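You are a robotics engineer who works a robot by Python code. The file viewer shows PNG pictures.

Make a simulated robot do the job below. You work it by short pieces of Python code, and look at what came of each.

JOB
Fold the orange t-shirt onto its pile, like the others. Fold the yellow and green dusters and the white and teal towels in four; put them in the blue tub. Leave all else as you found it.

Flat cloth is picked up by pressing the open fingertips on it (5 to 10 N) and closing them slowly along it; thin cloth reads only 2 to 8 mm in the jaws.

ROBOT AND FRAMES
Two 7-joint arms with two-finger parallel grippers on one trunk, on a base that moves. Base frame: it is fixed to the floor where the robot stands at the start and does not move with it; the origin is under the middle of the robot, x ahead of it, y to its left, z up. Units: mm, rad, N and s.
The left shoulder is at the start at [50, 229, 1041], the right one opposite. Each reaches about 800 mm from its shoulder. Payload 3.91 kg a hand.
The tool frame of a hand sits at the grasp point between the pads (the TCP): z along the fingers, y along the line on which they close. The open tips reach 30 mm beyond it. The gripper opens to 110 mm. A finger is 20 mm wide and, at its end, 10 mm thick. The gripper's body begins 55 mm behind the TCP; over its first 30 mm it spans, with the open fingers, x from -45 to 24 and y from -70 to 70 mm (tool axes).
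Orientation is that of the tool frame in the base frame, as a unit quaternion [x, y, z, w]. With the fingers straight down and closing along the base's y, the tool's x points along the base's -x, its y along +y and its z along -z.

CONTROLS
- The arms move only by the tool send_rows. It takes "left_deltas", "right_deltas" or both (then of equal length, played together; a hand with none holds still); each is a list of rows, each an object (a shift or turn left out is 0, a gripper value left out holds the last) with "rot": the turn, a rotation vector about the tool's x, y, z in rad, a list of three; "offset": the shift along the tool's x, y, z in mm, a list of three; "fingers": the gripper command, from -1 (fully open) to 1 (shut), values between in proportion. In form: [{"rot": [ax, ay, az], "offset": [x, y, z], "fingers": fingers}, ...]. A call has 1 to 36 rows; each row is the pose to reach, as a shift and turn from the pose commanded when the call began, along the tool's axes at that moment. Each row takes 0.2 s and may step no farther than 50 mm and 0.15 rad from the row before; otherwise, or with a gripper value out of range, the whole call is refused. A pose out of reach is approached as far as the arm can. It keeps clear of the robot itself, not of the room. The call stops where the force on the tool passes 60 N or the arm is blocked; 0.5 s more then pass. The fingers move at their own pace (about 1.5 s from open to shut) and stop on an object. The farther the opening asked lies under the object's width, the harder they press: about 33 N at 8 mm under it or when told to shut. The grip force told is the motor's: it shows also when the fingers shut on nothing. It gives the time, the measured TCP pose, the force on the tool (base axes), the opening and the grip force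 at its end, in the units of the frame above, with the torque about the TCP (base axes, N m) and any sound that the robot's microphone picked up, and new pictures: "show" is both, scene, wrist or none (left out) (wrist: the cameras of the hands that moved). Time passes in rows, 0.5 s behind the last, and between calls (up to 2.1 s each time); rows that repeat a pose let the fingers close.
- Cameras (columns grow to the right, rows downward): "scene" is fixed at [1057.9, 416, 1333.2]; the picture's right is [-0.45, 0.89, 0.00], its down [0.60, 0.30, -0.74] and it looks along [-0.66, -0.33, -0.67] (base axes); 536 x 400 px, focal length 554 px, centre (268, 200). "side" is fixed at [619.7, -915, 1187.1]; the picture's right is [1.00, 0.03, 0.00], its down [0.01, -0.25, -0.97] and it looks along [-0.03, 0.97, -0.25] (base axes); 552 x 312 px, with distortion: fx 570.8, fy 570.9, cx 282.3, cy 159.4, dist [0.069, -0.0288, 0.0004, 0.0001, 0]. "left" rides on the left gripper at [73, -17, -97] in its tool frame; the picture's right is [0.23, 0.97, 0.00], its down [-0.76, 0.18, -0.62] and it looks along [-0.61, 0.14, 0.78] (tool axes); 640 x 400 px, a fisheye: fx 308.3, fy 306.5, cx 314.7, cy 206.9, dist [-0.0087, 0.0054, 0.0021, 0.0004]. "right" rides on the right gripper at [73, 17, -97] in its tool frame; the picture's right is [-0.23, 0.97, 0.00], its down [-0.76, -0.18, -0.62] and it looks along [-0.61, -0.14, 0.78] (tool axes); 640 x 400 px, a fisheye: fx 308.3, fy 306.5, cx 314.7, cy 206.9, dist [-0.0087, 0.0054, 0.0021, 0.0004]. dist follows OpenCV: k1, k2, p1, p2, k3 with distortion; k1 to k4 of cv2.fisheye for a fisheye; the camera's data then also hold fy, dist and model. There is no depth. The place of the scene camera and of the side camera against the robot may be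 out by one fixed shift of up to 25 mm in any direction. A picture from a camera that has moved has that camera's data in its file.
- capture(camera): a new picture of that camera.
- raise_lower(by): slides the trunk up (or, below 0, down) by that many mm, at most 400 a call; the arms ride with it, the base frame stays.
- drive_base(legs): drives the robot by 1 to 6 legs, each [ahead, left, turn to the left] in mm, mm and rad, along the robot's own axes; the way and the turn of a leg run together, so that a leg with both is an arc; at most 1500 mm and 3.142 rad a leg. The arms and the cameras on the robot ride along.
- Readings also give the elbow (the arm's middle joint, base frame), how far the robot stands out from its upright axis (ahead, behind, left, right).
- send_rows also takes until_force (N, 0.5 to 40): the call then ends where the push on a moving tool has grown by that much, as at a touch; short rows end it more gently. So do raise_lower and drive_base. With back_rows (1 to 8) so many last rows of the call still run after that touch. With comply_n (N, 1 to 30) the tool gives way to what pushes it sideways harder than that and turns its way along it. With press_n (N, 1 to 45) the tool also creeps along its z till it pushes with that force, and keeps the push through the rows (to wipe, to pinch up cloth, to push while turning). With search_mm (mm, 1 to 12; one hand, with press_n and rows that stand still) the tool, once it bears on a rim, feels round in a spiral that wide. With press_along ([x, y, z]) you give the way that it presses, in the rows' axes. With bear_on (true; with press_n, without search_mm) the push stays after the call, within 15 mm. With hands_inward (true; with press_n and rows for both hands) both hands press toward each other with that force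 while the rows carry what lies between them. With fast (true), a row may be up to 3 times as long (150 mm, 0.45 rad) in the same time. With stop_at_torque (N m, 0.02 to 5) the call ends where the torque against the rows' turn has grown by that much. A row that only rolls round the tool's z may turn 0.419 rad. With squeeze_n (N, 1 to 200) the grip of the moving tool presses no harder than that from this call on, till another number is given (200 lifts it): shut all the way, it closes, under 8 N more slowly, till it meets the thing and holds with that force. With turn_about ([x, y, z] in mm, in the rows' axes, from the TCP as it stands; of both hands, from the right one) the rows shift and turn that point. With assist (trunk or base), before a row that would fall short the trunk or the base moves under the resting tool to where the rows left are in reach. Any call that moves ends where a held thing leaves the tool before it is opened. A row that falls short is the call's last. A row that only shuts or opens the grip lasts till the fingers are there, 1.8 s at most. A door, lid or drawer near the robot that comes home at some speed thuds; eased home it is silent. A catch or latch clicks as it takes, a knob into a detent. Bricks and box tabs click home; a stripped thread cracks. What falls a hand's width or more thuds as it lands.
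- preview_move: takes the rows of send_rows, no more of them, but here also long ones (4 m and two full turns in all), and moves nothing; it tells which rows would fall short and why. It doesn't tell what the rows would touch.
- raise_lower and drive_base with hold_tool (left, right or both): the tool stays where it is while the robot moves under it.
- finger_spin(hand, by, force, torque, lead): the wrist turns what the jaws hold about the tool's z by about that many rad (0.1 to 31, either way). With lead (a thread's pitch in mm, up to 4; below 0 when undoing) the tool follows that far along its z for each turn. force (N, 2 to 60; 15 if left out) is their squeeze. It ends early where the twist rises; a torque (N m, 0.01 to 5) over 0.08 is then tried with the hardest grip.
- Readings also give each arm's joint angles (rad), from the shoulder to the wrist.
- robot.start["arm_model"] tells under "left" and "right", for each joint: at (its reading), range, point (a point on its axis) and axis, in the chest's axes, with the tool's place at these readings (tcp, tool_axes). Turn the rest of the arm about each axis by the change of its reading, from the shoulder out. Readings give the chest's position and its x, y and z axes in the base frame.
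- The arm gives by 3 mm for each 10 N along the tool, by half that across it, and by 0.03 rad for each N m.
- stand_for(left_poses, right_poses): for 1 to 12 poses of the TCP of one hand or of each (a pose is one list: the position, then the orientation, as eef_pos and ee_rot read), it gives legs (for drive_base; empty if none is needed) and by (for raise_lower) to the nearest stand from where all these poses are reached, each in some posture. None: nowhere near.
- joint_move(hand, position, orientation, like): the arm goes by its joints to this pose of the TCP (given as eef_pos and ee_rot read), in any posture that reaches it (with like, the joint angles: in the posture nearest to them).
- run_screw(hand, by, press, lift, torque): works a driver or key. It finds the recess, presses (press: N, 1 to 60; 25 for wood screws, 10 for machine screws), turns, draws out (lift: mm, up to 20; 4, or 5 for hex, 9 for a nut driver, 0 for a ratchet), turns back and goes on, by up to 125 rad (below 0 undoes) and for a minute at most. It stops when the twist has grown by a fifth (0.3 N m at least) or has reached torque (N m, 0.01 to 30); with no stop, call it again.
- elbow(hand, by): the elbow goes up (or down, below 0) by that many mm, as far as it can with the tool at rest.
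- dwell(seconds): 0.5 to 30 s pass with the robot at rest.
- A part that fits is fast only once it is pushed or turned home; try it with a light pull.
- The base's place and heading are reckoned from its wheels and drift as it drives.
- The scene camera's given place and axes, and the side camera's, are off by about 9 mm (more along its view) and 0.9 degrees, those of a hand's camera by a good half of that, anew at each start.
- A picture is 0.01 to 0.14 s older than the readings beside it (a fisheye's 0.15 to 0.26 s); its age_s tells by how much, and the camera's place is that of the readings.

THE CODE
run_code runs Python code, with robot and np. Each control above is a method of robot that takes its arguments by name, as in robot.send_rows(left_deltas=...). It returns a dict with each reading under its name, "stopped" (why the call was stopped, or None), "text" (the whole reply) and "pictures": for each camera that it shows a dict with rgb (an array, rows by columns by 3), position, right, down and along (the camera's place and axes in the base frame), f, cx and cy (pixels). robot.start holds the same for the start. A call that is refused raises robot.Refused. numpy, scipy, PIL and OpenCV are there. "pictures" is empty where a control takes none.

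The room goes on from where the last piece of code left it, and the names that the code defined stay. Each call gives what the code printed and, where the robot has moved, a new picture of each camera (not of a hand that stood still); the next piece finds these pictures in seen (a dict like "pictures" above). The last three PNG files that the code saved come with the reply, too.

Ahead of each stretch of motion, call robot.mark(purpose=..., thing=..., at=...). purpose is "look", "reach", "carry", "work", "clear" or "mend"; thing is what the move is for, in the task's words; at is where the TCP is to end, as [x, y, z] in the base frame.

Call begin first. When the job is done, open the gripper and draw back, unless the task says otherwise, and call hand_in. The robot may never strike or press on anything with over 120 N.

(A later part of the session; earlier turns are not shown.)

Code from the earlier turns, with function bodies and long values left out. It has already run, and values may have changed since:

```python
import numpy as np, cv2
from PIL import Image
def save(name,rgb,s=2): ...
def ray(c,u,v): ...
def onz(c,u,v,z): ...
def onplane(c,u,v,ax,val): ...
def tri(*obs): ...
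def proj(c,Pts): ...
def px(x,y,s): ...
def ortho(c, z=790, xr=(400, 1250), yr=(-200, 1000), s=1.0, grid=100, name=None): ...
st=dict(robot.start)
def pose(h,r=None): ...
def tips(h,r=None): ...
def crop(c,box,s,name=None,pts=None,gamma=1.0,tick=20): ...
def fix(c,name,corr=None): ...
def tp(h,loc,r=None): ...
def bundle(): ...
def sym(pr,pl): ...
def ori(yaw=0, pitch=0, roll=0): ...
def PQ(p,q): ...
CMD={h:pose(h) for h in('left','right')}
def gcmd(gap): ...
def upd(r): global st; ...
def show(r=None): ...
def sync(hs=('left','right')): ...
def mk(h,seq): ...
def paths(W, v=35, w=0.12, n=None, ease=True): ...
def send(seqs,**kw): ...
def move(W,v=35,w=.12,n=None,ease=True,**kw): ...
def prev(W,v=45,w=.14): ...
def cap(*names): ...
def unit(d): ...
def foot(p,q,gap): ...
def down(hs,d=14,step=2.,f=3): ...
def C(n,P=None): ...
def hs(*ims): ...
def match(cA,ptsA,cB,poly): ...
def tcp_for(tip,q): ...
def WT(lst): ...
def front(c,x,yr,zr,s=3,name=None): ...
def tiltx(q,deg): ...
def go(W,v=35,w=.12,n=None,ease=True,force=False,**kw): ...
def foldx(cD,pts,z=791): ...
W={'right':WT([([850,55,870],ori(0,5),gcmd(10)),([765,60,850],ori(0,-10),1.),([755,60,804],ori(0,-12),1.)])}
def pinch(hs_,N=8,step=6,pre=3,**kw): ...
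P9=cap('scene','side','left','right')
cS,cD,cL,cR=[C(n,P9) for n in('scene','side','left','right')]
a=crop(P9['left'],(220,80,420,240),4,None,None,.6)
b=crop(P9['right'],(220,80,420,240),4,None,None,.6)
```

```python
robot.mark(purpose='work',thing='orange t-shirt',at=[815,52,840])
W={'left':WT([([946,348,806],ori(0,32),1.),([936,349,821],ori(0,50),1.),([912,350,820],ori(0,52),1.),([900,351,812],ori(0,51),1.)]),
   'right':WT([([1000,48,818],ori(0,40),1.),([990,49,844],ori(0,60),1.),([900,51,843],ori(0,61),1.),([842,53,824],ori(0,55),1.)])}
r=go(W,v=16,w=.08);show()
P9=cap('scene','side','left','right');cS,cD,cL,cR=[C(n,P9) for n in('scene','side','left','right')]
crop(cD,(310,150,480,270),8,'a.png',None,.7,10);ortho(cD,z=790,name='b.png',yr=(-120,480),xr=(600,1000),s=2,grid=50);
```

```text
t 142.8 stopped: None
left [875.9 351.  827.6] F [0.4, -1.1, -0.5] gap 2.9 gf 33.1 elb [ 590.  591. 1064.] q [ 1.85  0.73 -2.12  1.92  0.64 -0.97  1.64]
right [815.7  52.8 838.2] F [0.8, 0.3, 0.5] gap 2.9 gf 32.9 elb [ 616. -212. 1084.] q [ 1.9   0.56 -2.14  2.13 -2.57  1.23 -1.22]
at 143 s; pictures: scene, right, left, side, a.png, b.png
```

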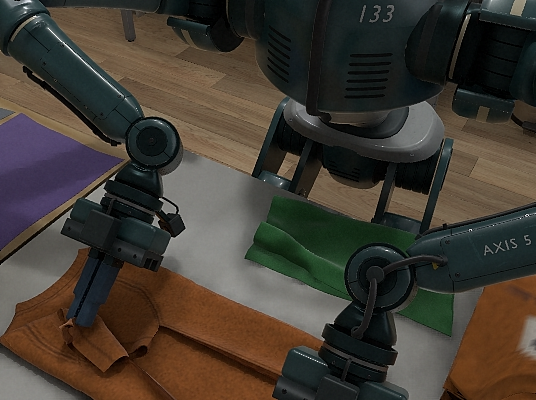

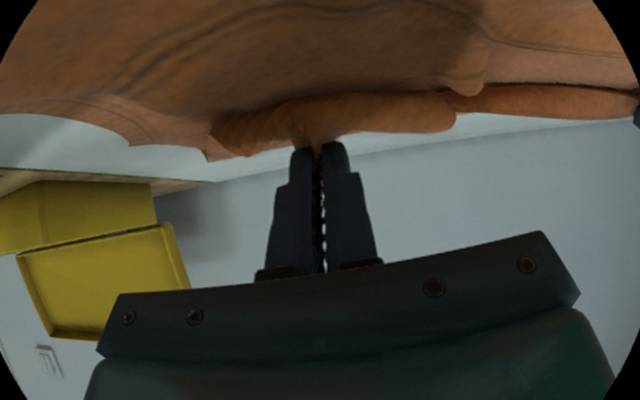

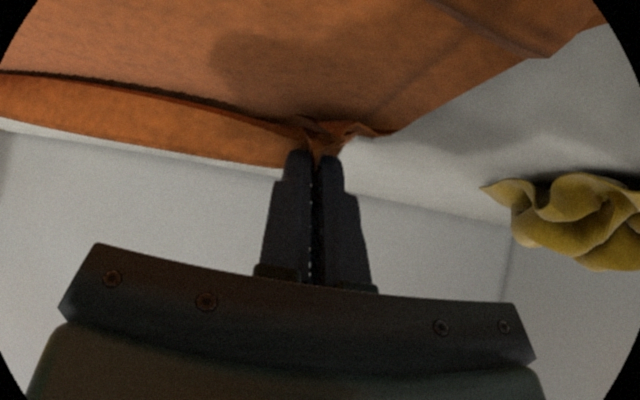

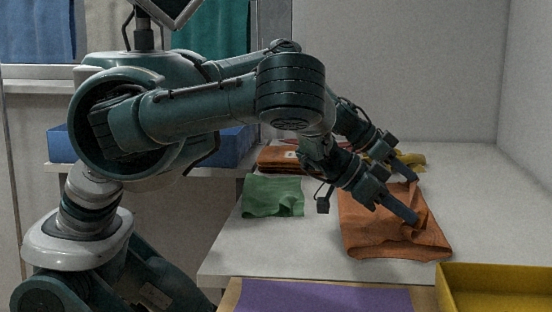

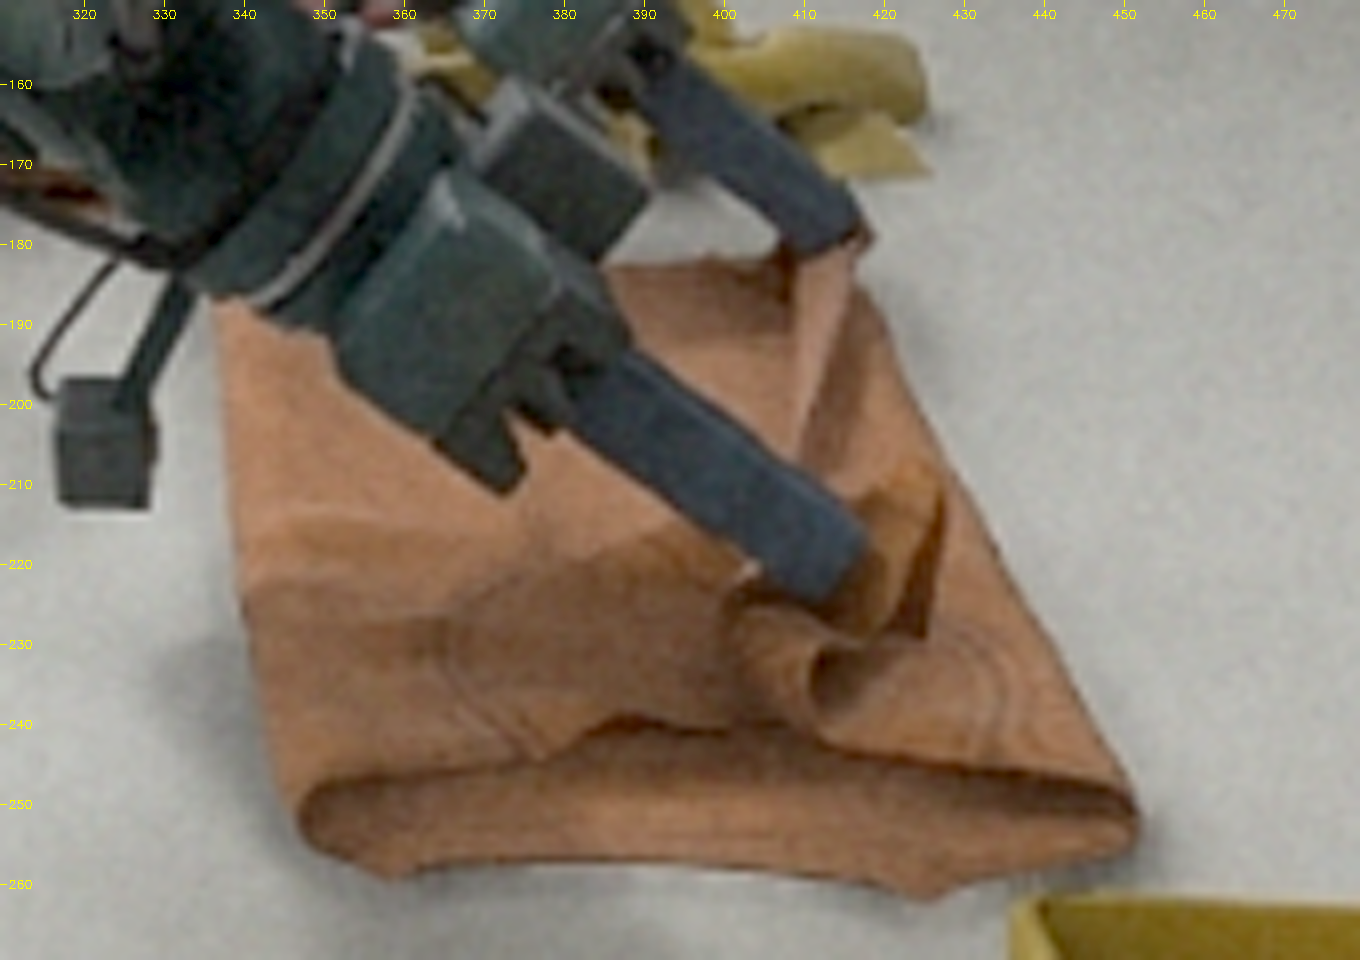

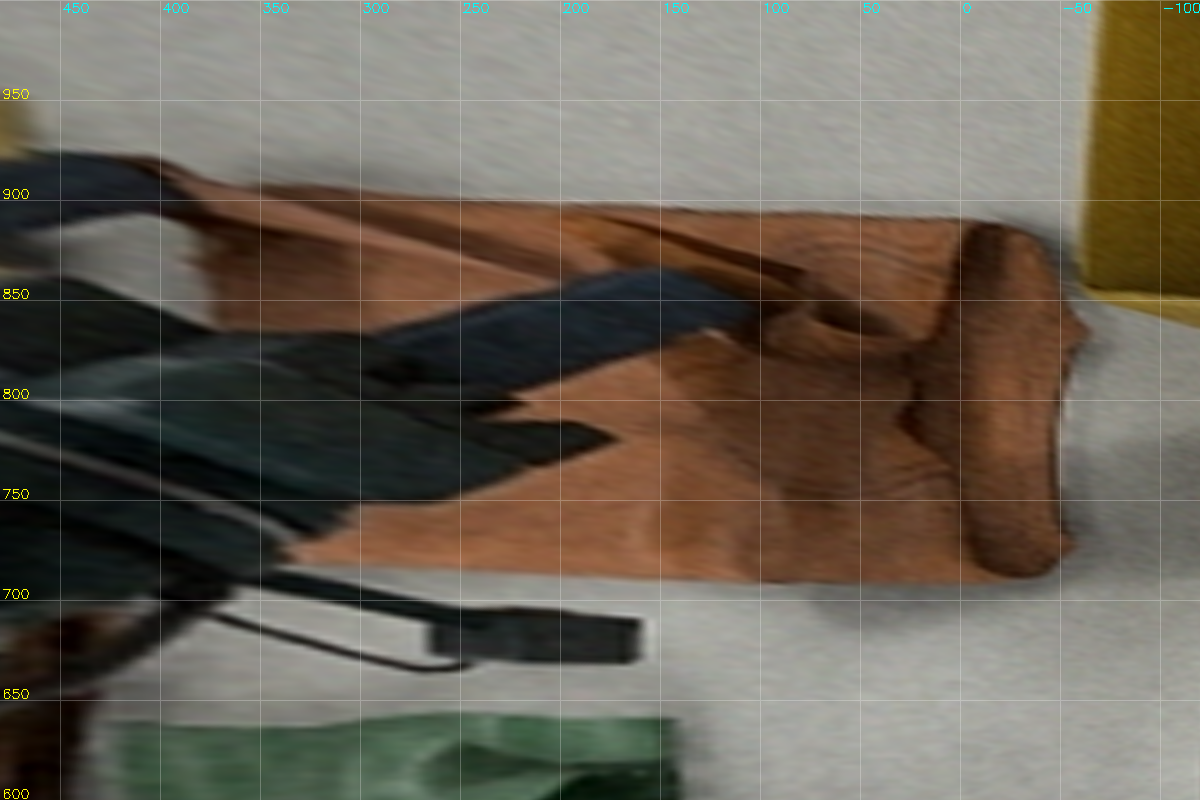

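```python
W={'left':WT([([868,353,810],ori(0,50),1.)]),'right':WT([([824,54,823],ori(0,53),1.)])}
r=go(W,v=10,w=.08);show()
P9=cap('scene','side','left','right');cS,cD,cL,cR=[C(n,P9) for n in('scene','side','left','right')]
crop(cD,(310,150,480,270),8,'a.png',None,.7,10);ortho(cD,z=792,name='b.png',yr=(-120,480),xr=(600,1000),s=2,grid=50);
```

```text
t 146.4 stopped: None
left [844.9 352.5 826.6] F [0.5, -0.8, -0.6] gap 2.9 gf 33.2 elb [ 579.  602. 1067.] q [ 1.88  0.77 -2.14  2.04  0.63 -1.02  1.67]
right [798.9  53.  837.6] F [0.8, 0.1, 0.4] gap 2.9 gf 33.5 elb [ 614. -214. 1086.] q [ 1.91  0.57 -2.14  2.18 -2.54  1.26 -1.22]
at 146 s; pictures: scene, right, left, side, a.png, b.png
```

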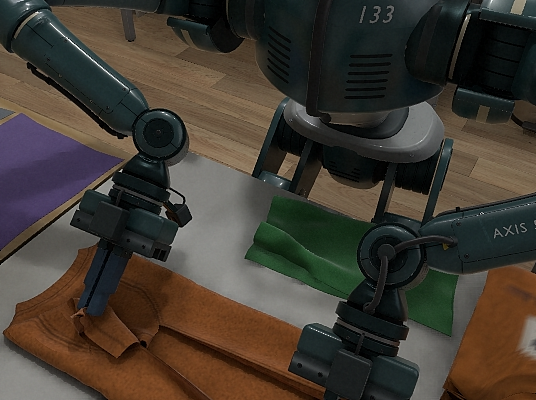

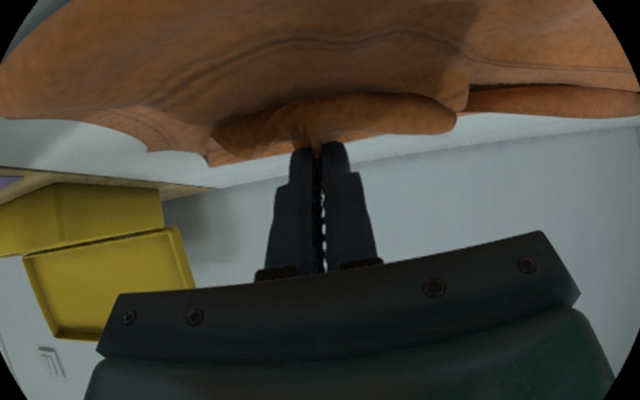

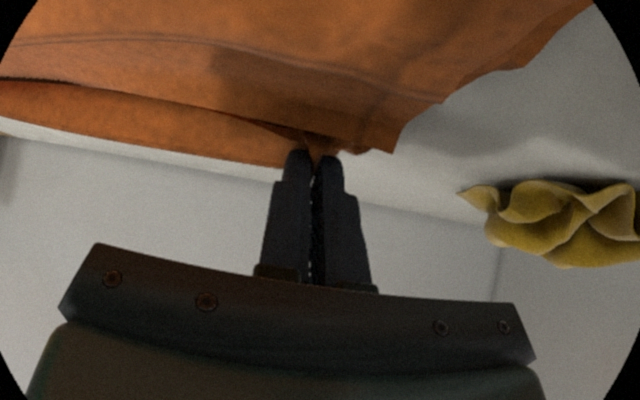

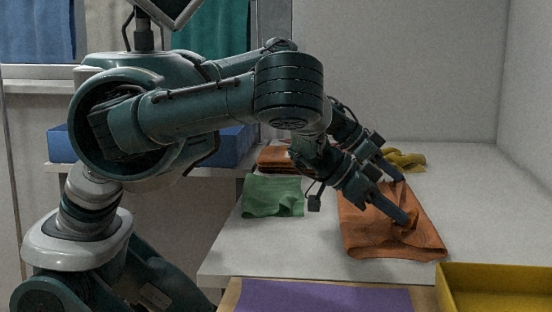

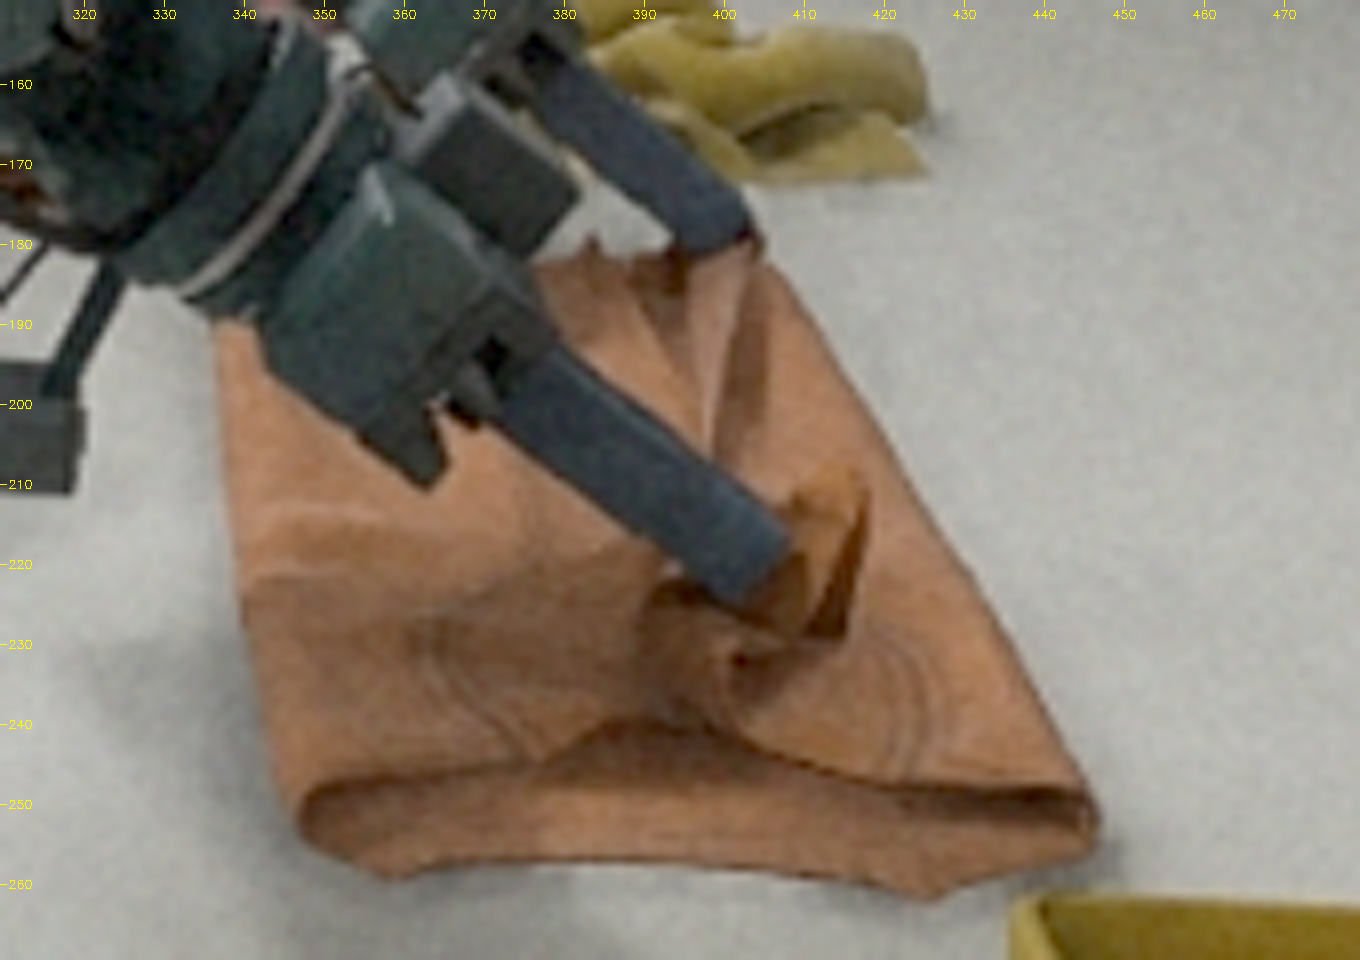

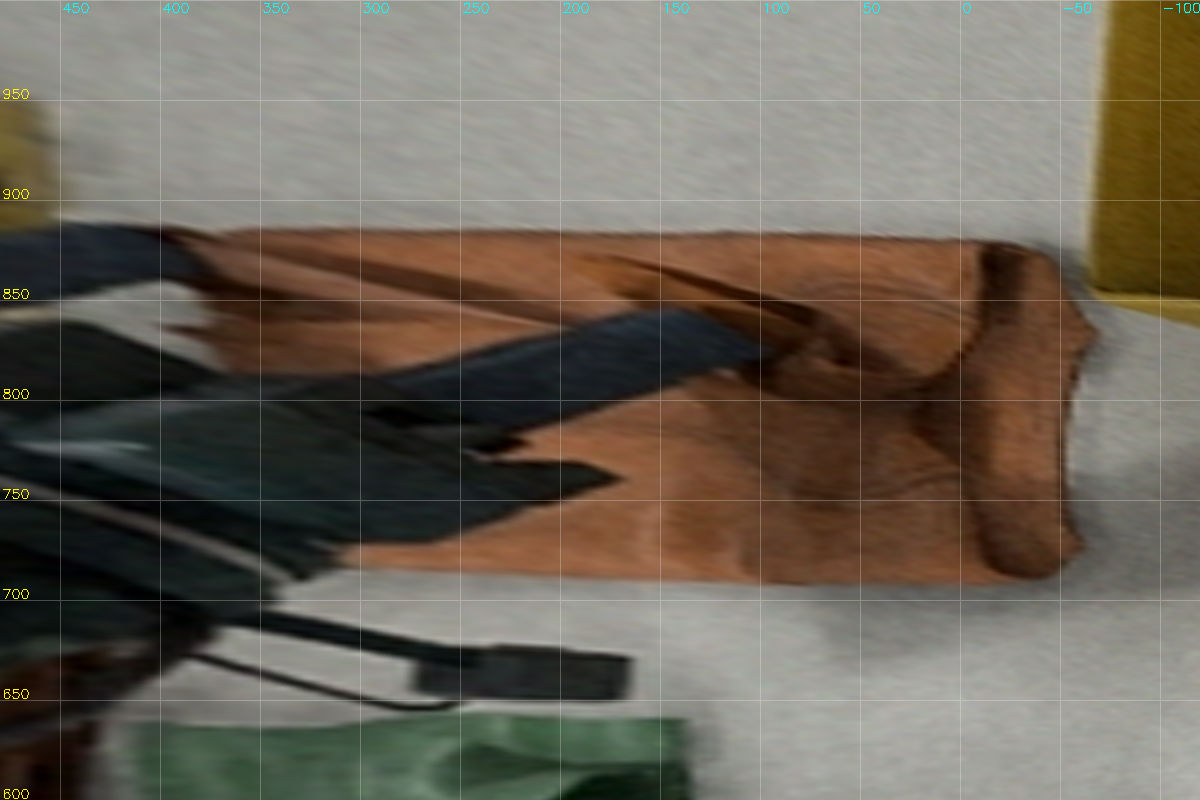

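```python
robot.mark(purpose='clear',thing='orange t-shirt',at=[810,353,880])
W={'left':WT([([865,353,810],ori(0,50),gcmd(22)),([848,353,808],ori(0,45),gcmd(30)),([822,353,816],ori(0,35),gcmd(32)),([815,350,865],ori(0,10),gcmd(34))]),
   'right':WT([([821,54,821],ori(0,53),gcmd(22)),([803,54,816],ori(0,46),gcmd(28)),([782,54,822],ori(0,35),gcmd(28)),([815,56,868],ori(0,10),gcmd(16))])}
r=go(W,v=12,w=.12);show()
P9=cap('scene','side','left','right');cS,cD,cL,cR=[C(n,P9) for n in('scene','side','left','right')]
crop(cD,(310,150,480,270),8,'a.png',None,.7,10);ortho(cS,z=795,name='b.png',yr=(-100,420),xr=(660,940),s=3,grid=20);
```

```text
t 149.1 stopped: None
left [809.4 349.1 891.3] F [0.2, 0.0, -0.1] gap 33.9 gf 0.0 elb [ 582.  576. 1117.] q [ 2.05  0.67 -2.    1.71  1.79 -1.31  0.95]
right [808.1  55.9 893.6] F [-0.1, -0.4, 0.0] gap 16.0 gf 0.1 elb [ 614. -195. 1116.] q [ 1.99  0.51 -1.9   1.66 -1.37  1.35 -2.06]
at 149 s; pictures: scene, right, left, side, a.png, b.png
```

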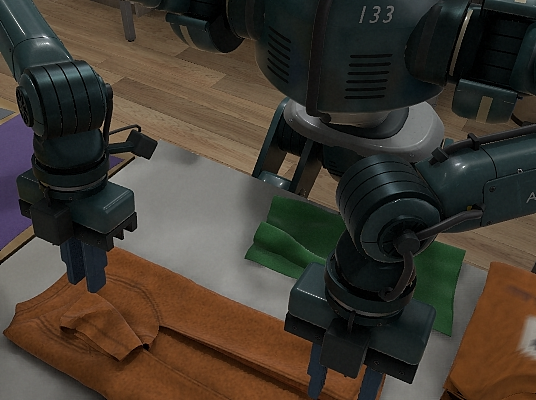

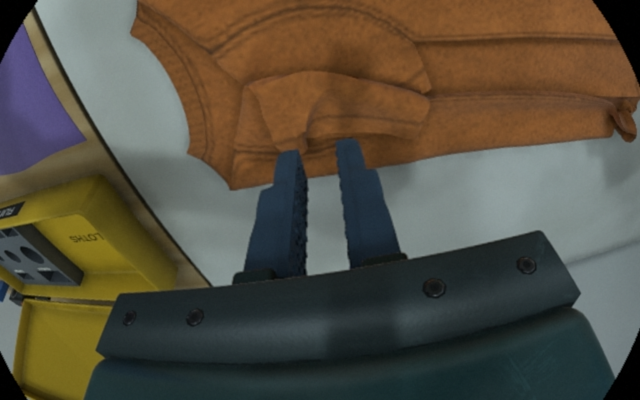

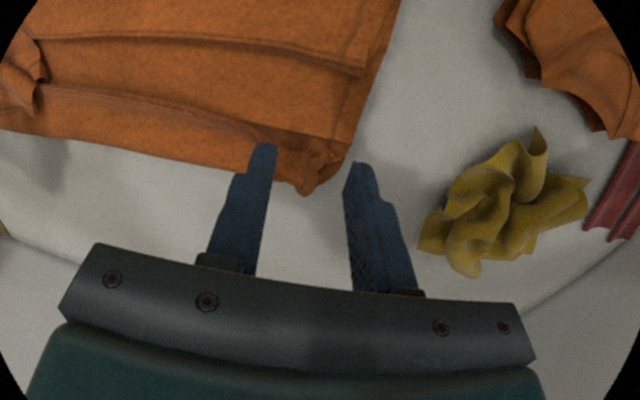

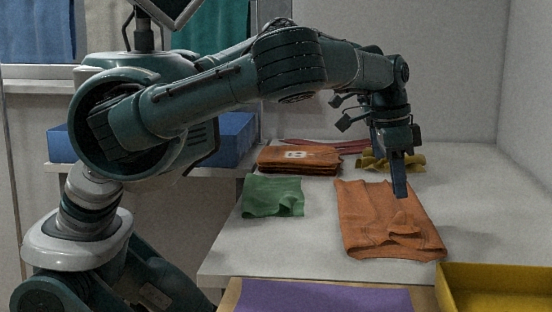

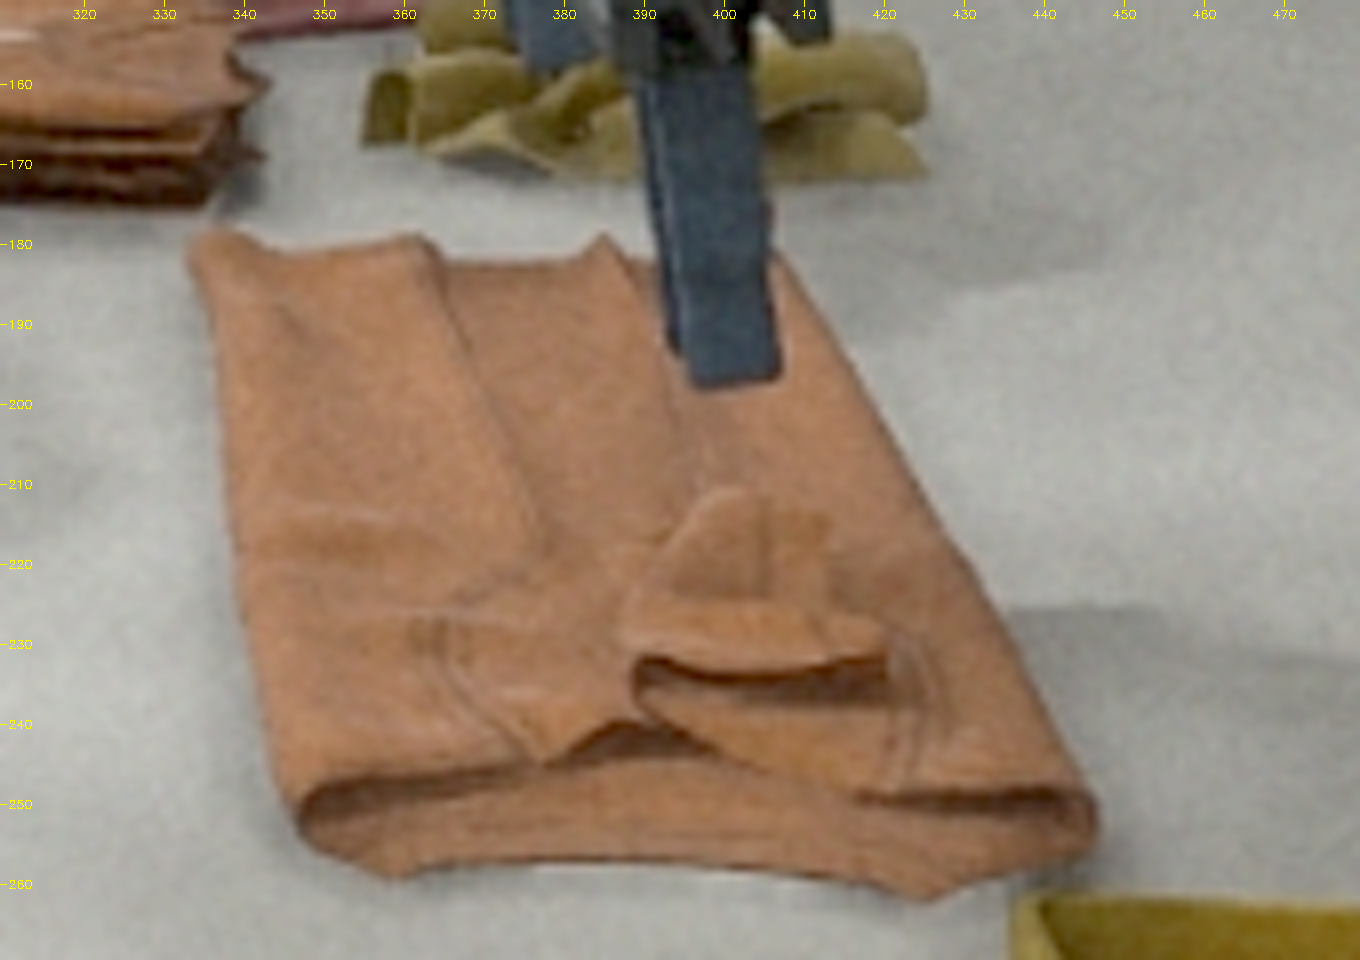

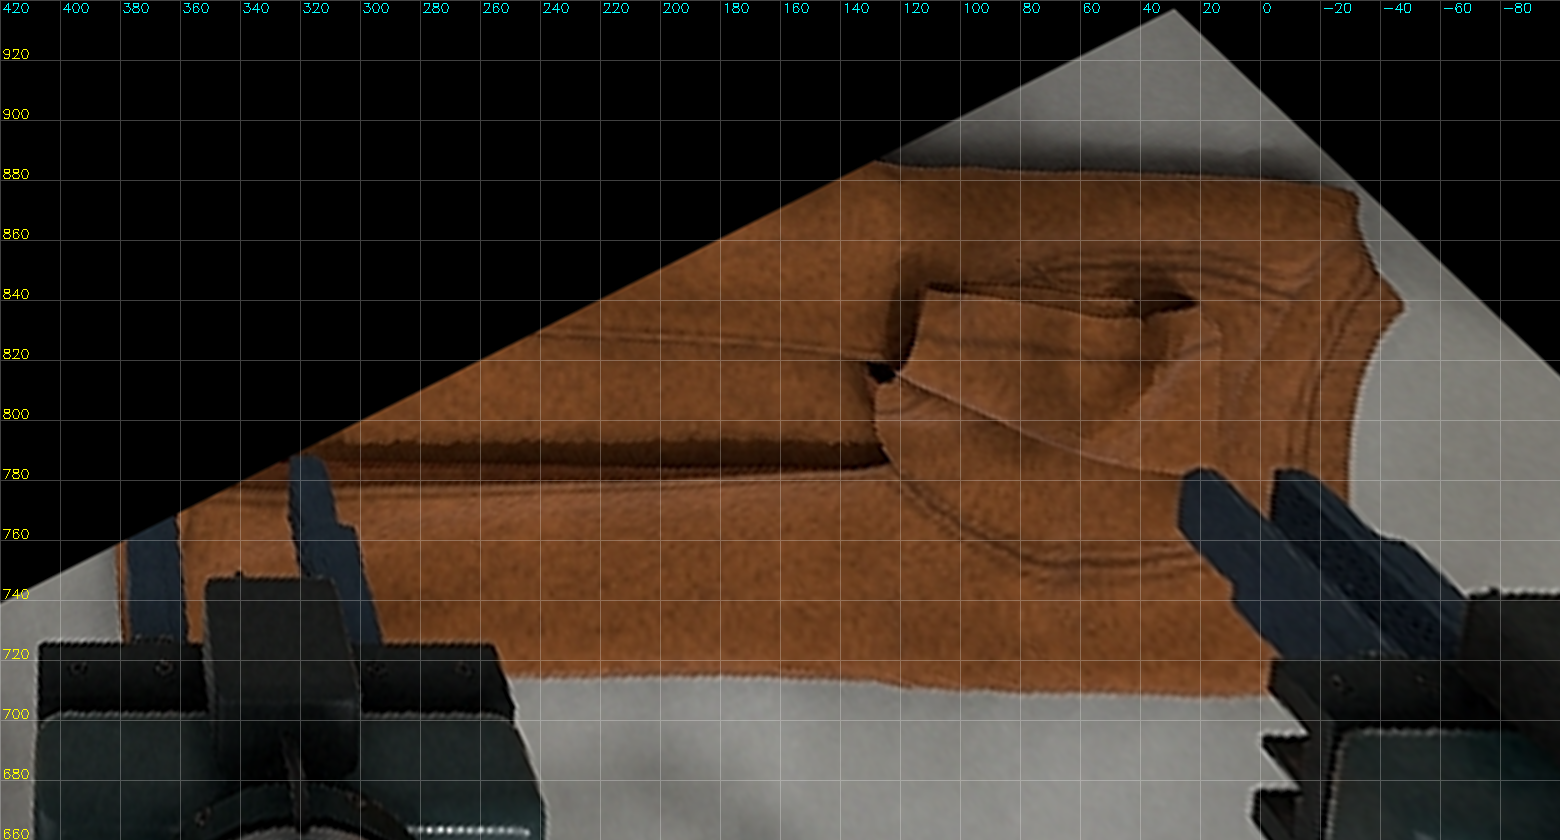

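```python
crop(cL,(160,30,400,220),6,'a.png',None,.6,10);ortho(cL,z=795,name='b.png',yr=(100,430),xr=(700,940),s=4,grid=20);crop(cR,(120,0,640,210),3,'c.png',None,.7);
```

```text
at 149 s; pictures: a.png, b.png, c.png
```

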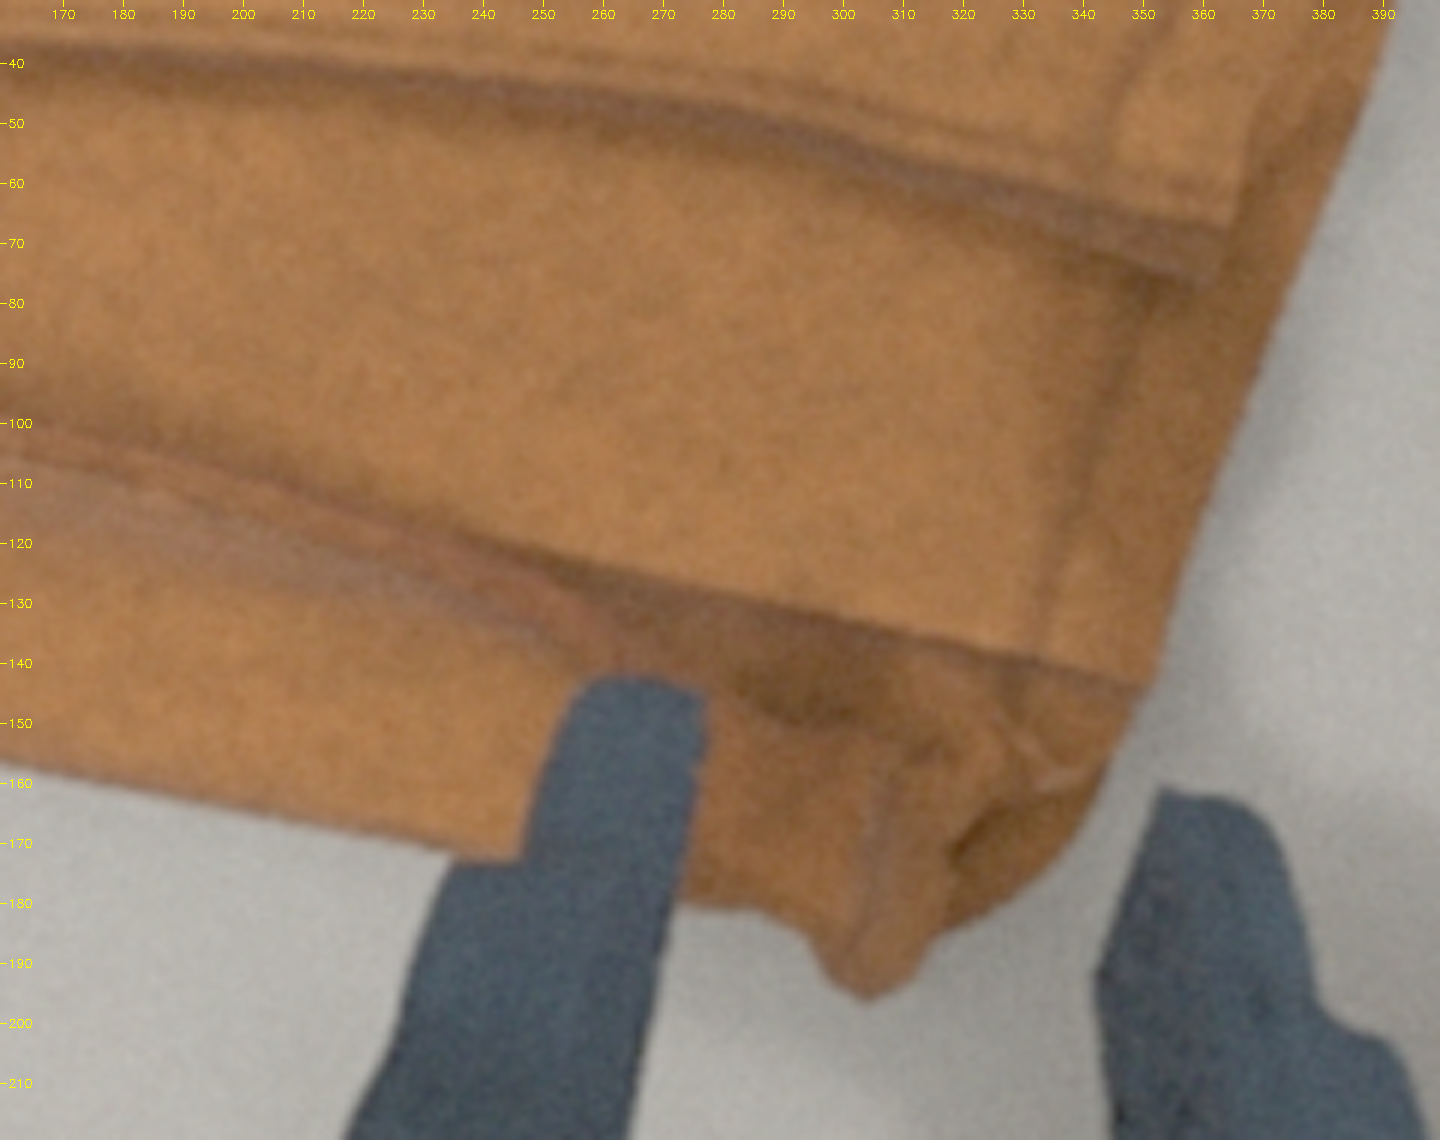

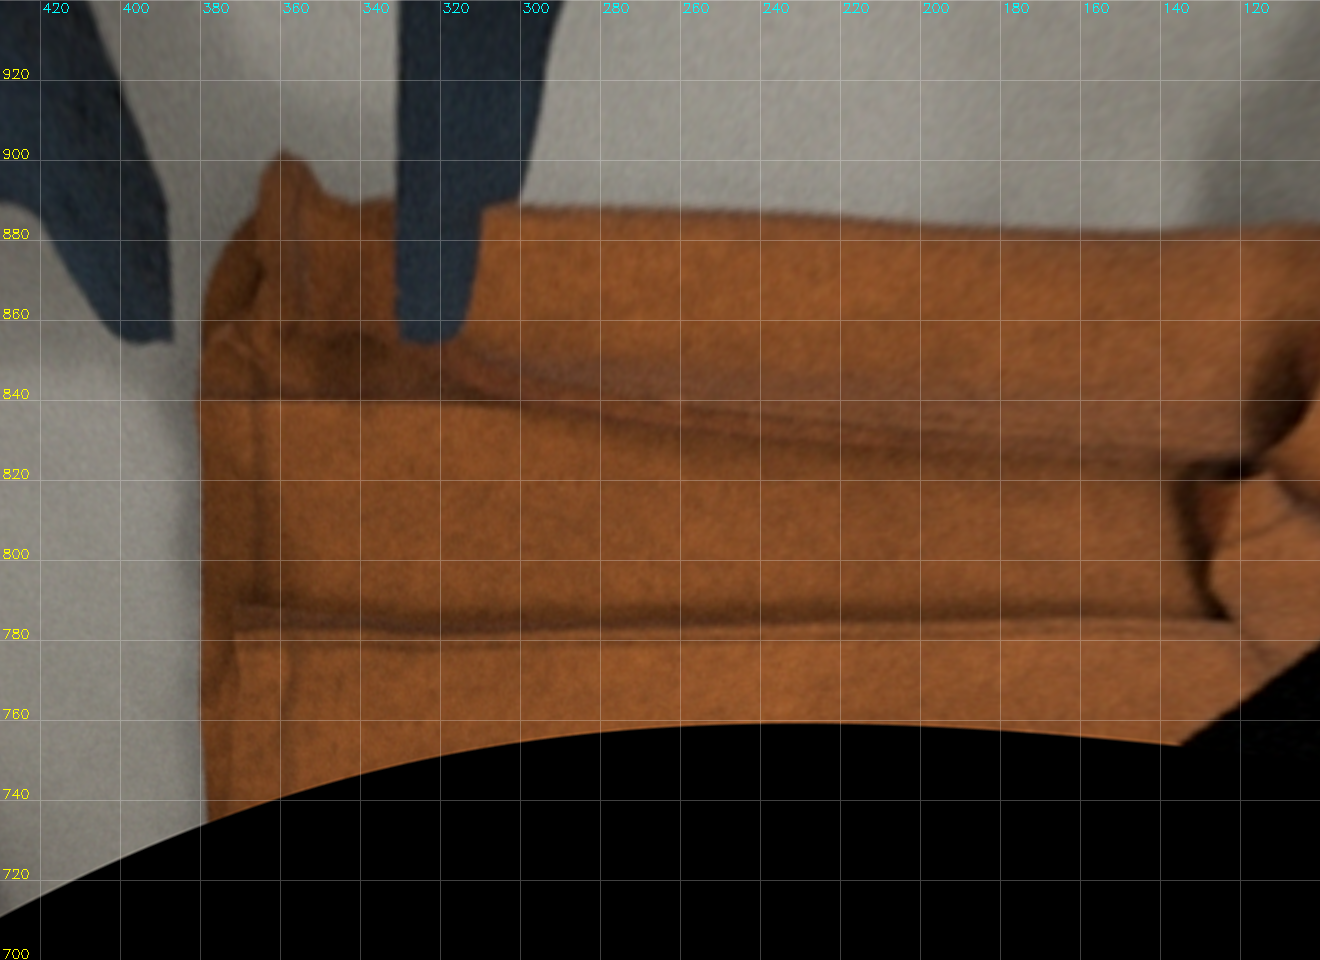

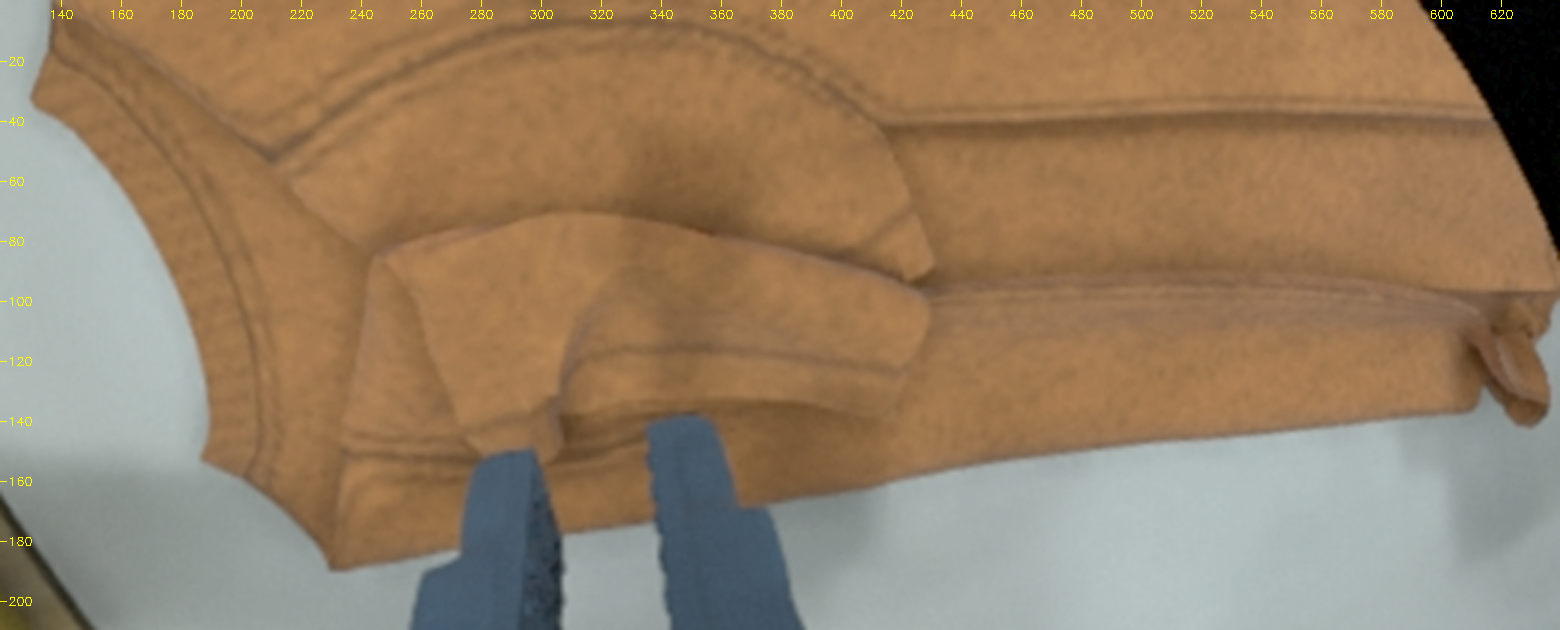

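```python
for X,d in(((845,111,795),(413,213.5)),((839,21,795),(420,233)),((836,42,795),(420,227))):
    u=proj(cS,np.array(X,float));print(tri((cS,*u),(cD,*d)))
print(tri((cL,304,196),(cR,630,141)),tri((cL,277,180),(cR,612,135)),tri((cL,351,144),(cD,385,178.5)))
print(tri((cS,*proj(cS,np.array([845,111,795.]))),(cR,420,139)))
```

```text
(array([849.8, 117.3, 806.7]), [0.0, 0.0])
(array([843.5,  27. , 803.7]), [0.8, 0.8])
(array([845.1,  49.5, 807.1]), [3.8, 3.8])
(array([881.6, 356.6, 815. ]), [0.3, 0.3]) (array([880.5, 334.9, 804.5]), [0.2, 0.2]) (array([837.4, 379.9, 798.4]), [0.6, 0.6])
(array([851.9, 119.9, 811.6]), [0.1, 0.1])
at 149 s; pictures: none, as the robot has not moved
```

```python
robot.mark(purpose='work',thing='orange t-shirt',at=[735,65,832])
W={'left':WT([([895,353,850],ori(0,5),gcmd(8)),([912,354,820],ori(0,0),1.),([905,354,802],ori(0,0),1.),([860,354,800],ori(0,0),1.),([812,354,799],ori(0,0),1.),([795,354,835],ori(0,0),1.)]),
   'right':WT([([860,62,852],ori(0,5),1.),([876,65,820],ori(0,0),1.),([866,65,800],ori(0,0),1.),([795,65,803],ori(0,0),1.),([728,65,803],ori(0,0),1.),([715,65,840],ori(0,0),1.)])}
r=go(W,v=18,w=.12);show()
P9=cap('scene','side','left','right');cS,cD,cL,cR=[C(n,P9) for n in('scene','side','left','right')]
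crop(cD,(310,150,480,270),8,'a.png',None,.7,10);ortho(cS,z=795,name='b.png',yr=(-100,420),xr=(660,940),s=3,grid=20);crop(cL,(0,0,480,220),3.2,'c.png',None,.7);
```

```text
t 153.4 stopped: None
left [794.5 354.  861.8] F [0.2, 0.3, 0.0] gap 0.0 gf 26.0 elb [ 593.  570. 1106.] q [ 1.99  0.65 -2.02  1.64  1.9  -1.37  0.88]
right [713.   64.5 866.5] F [0.1, -0.5, 0.1] gap 0.0 gf 25.4 elb [ 606. -210. 1115.] q [ 2.    0.56 -1.92  1.93 -1.27  1.35 -1.88]
at 153 s; pictures: scene, right, left, side, a.png, b.png, c.png
```

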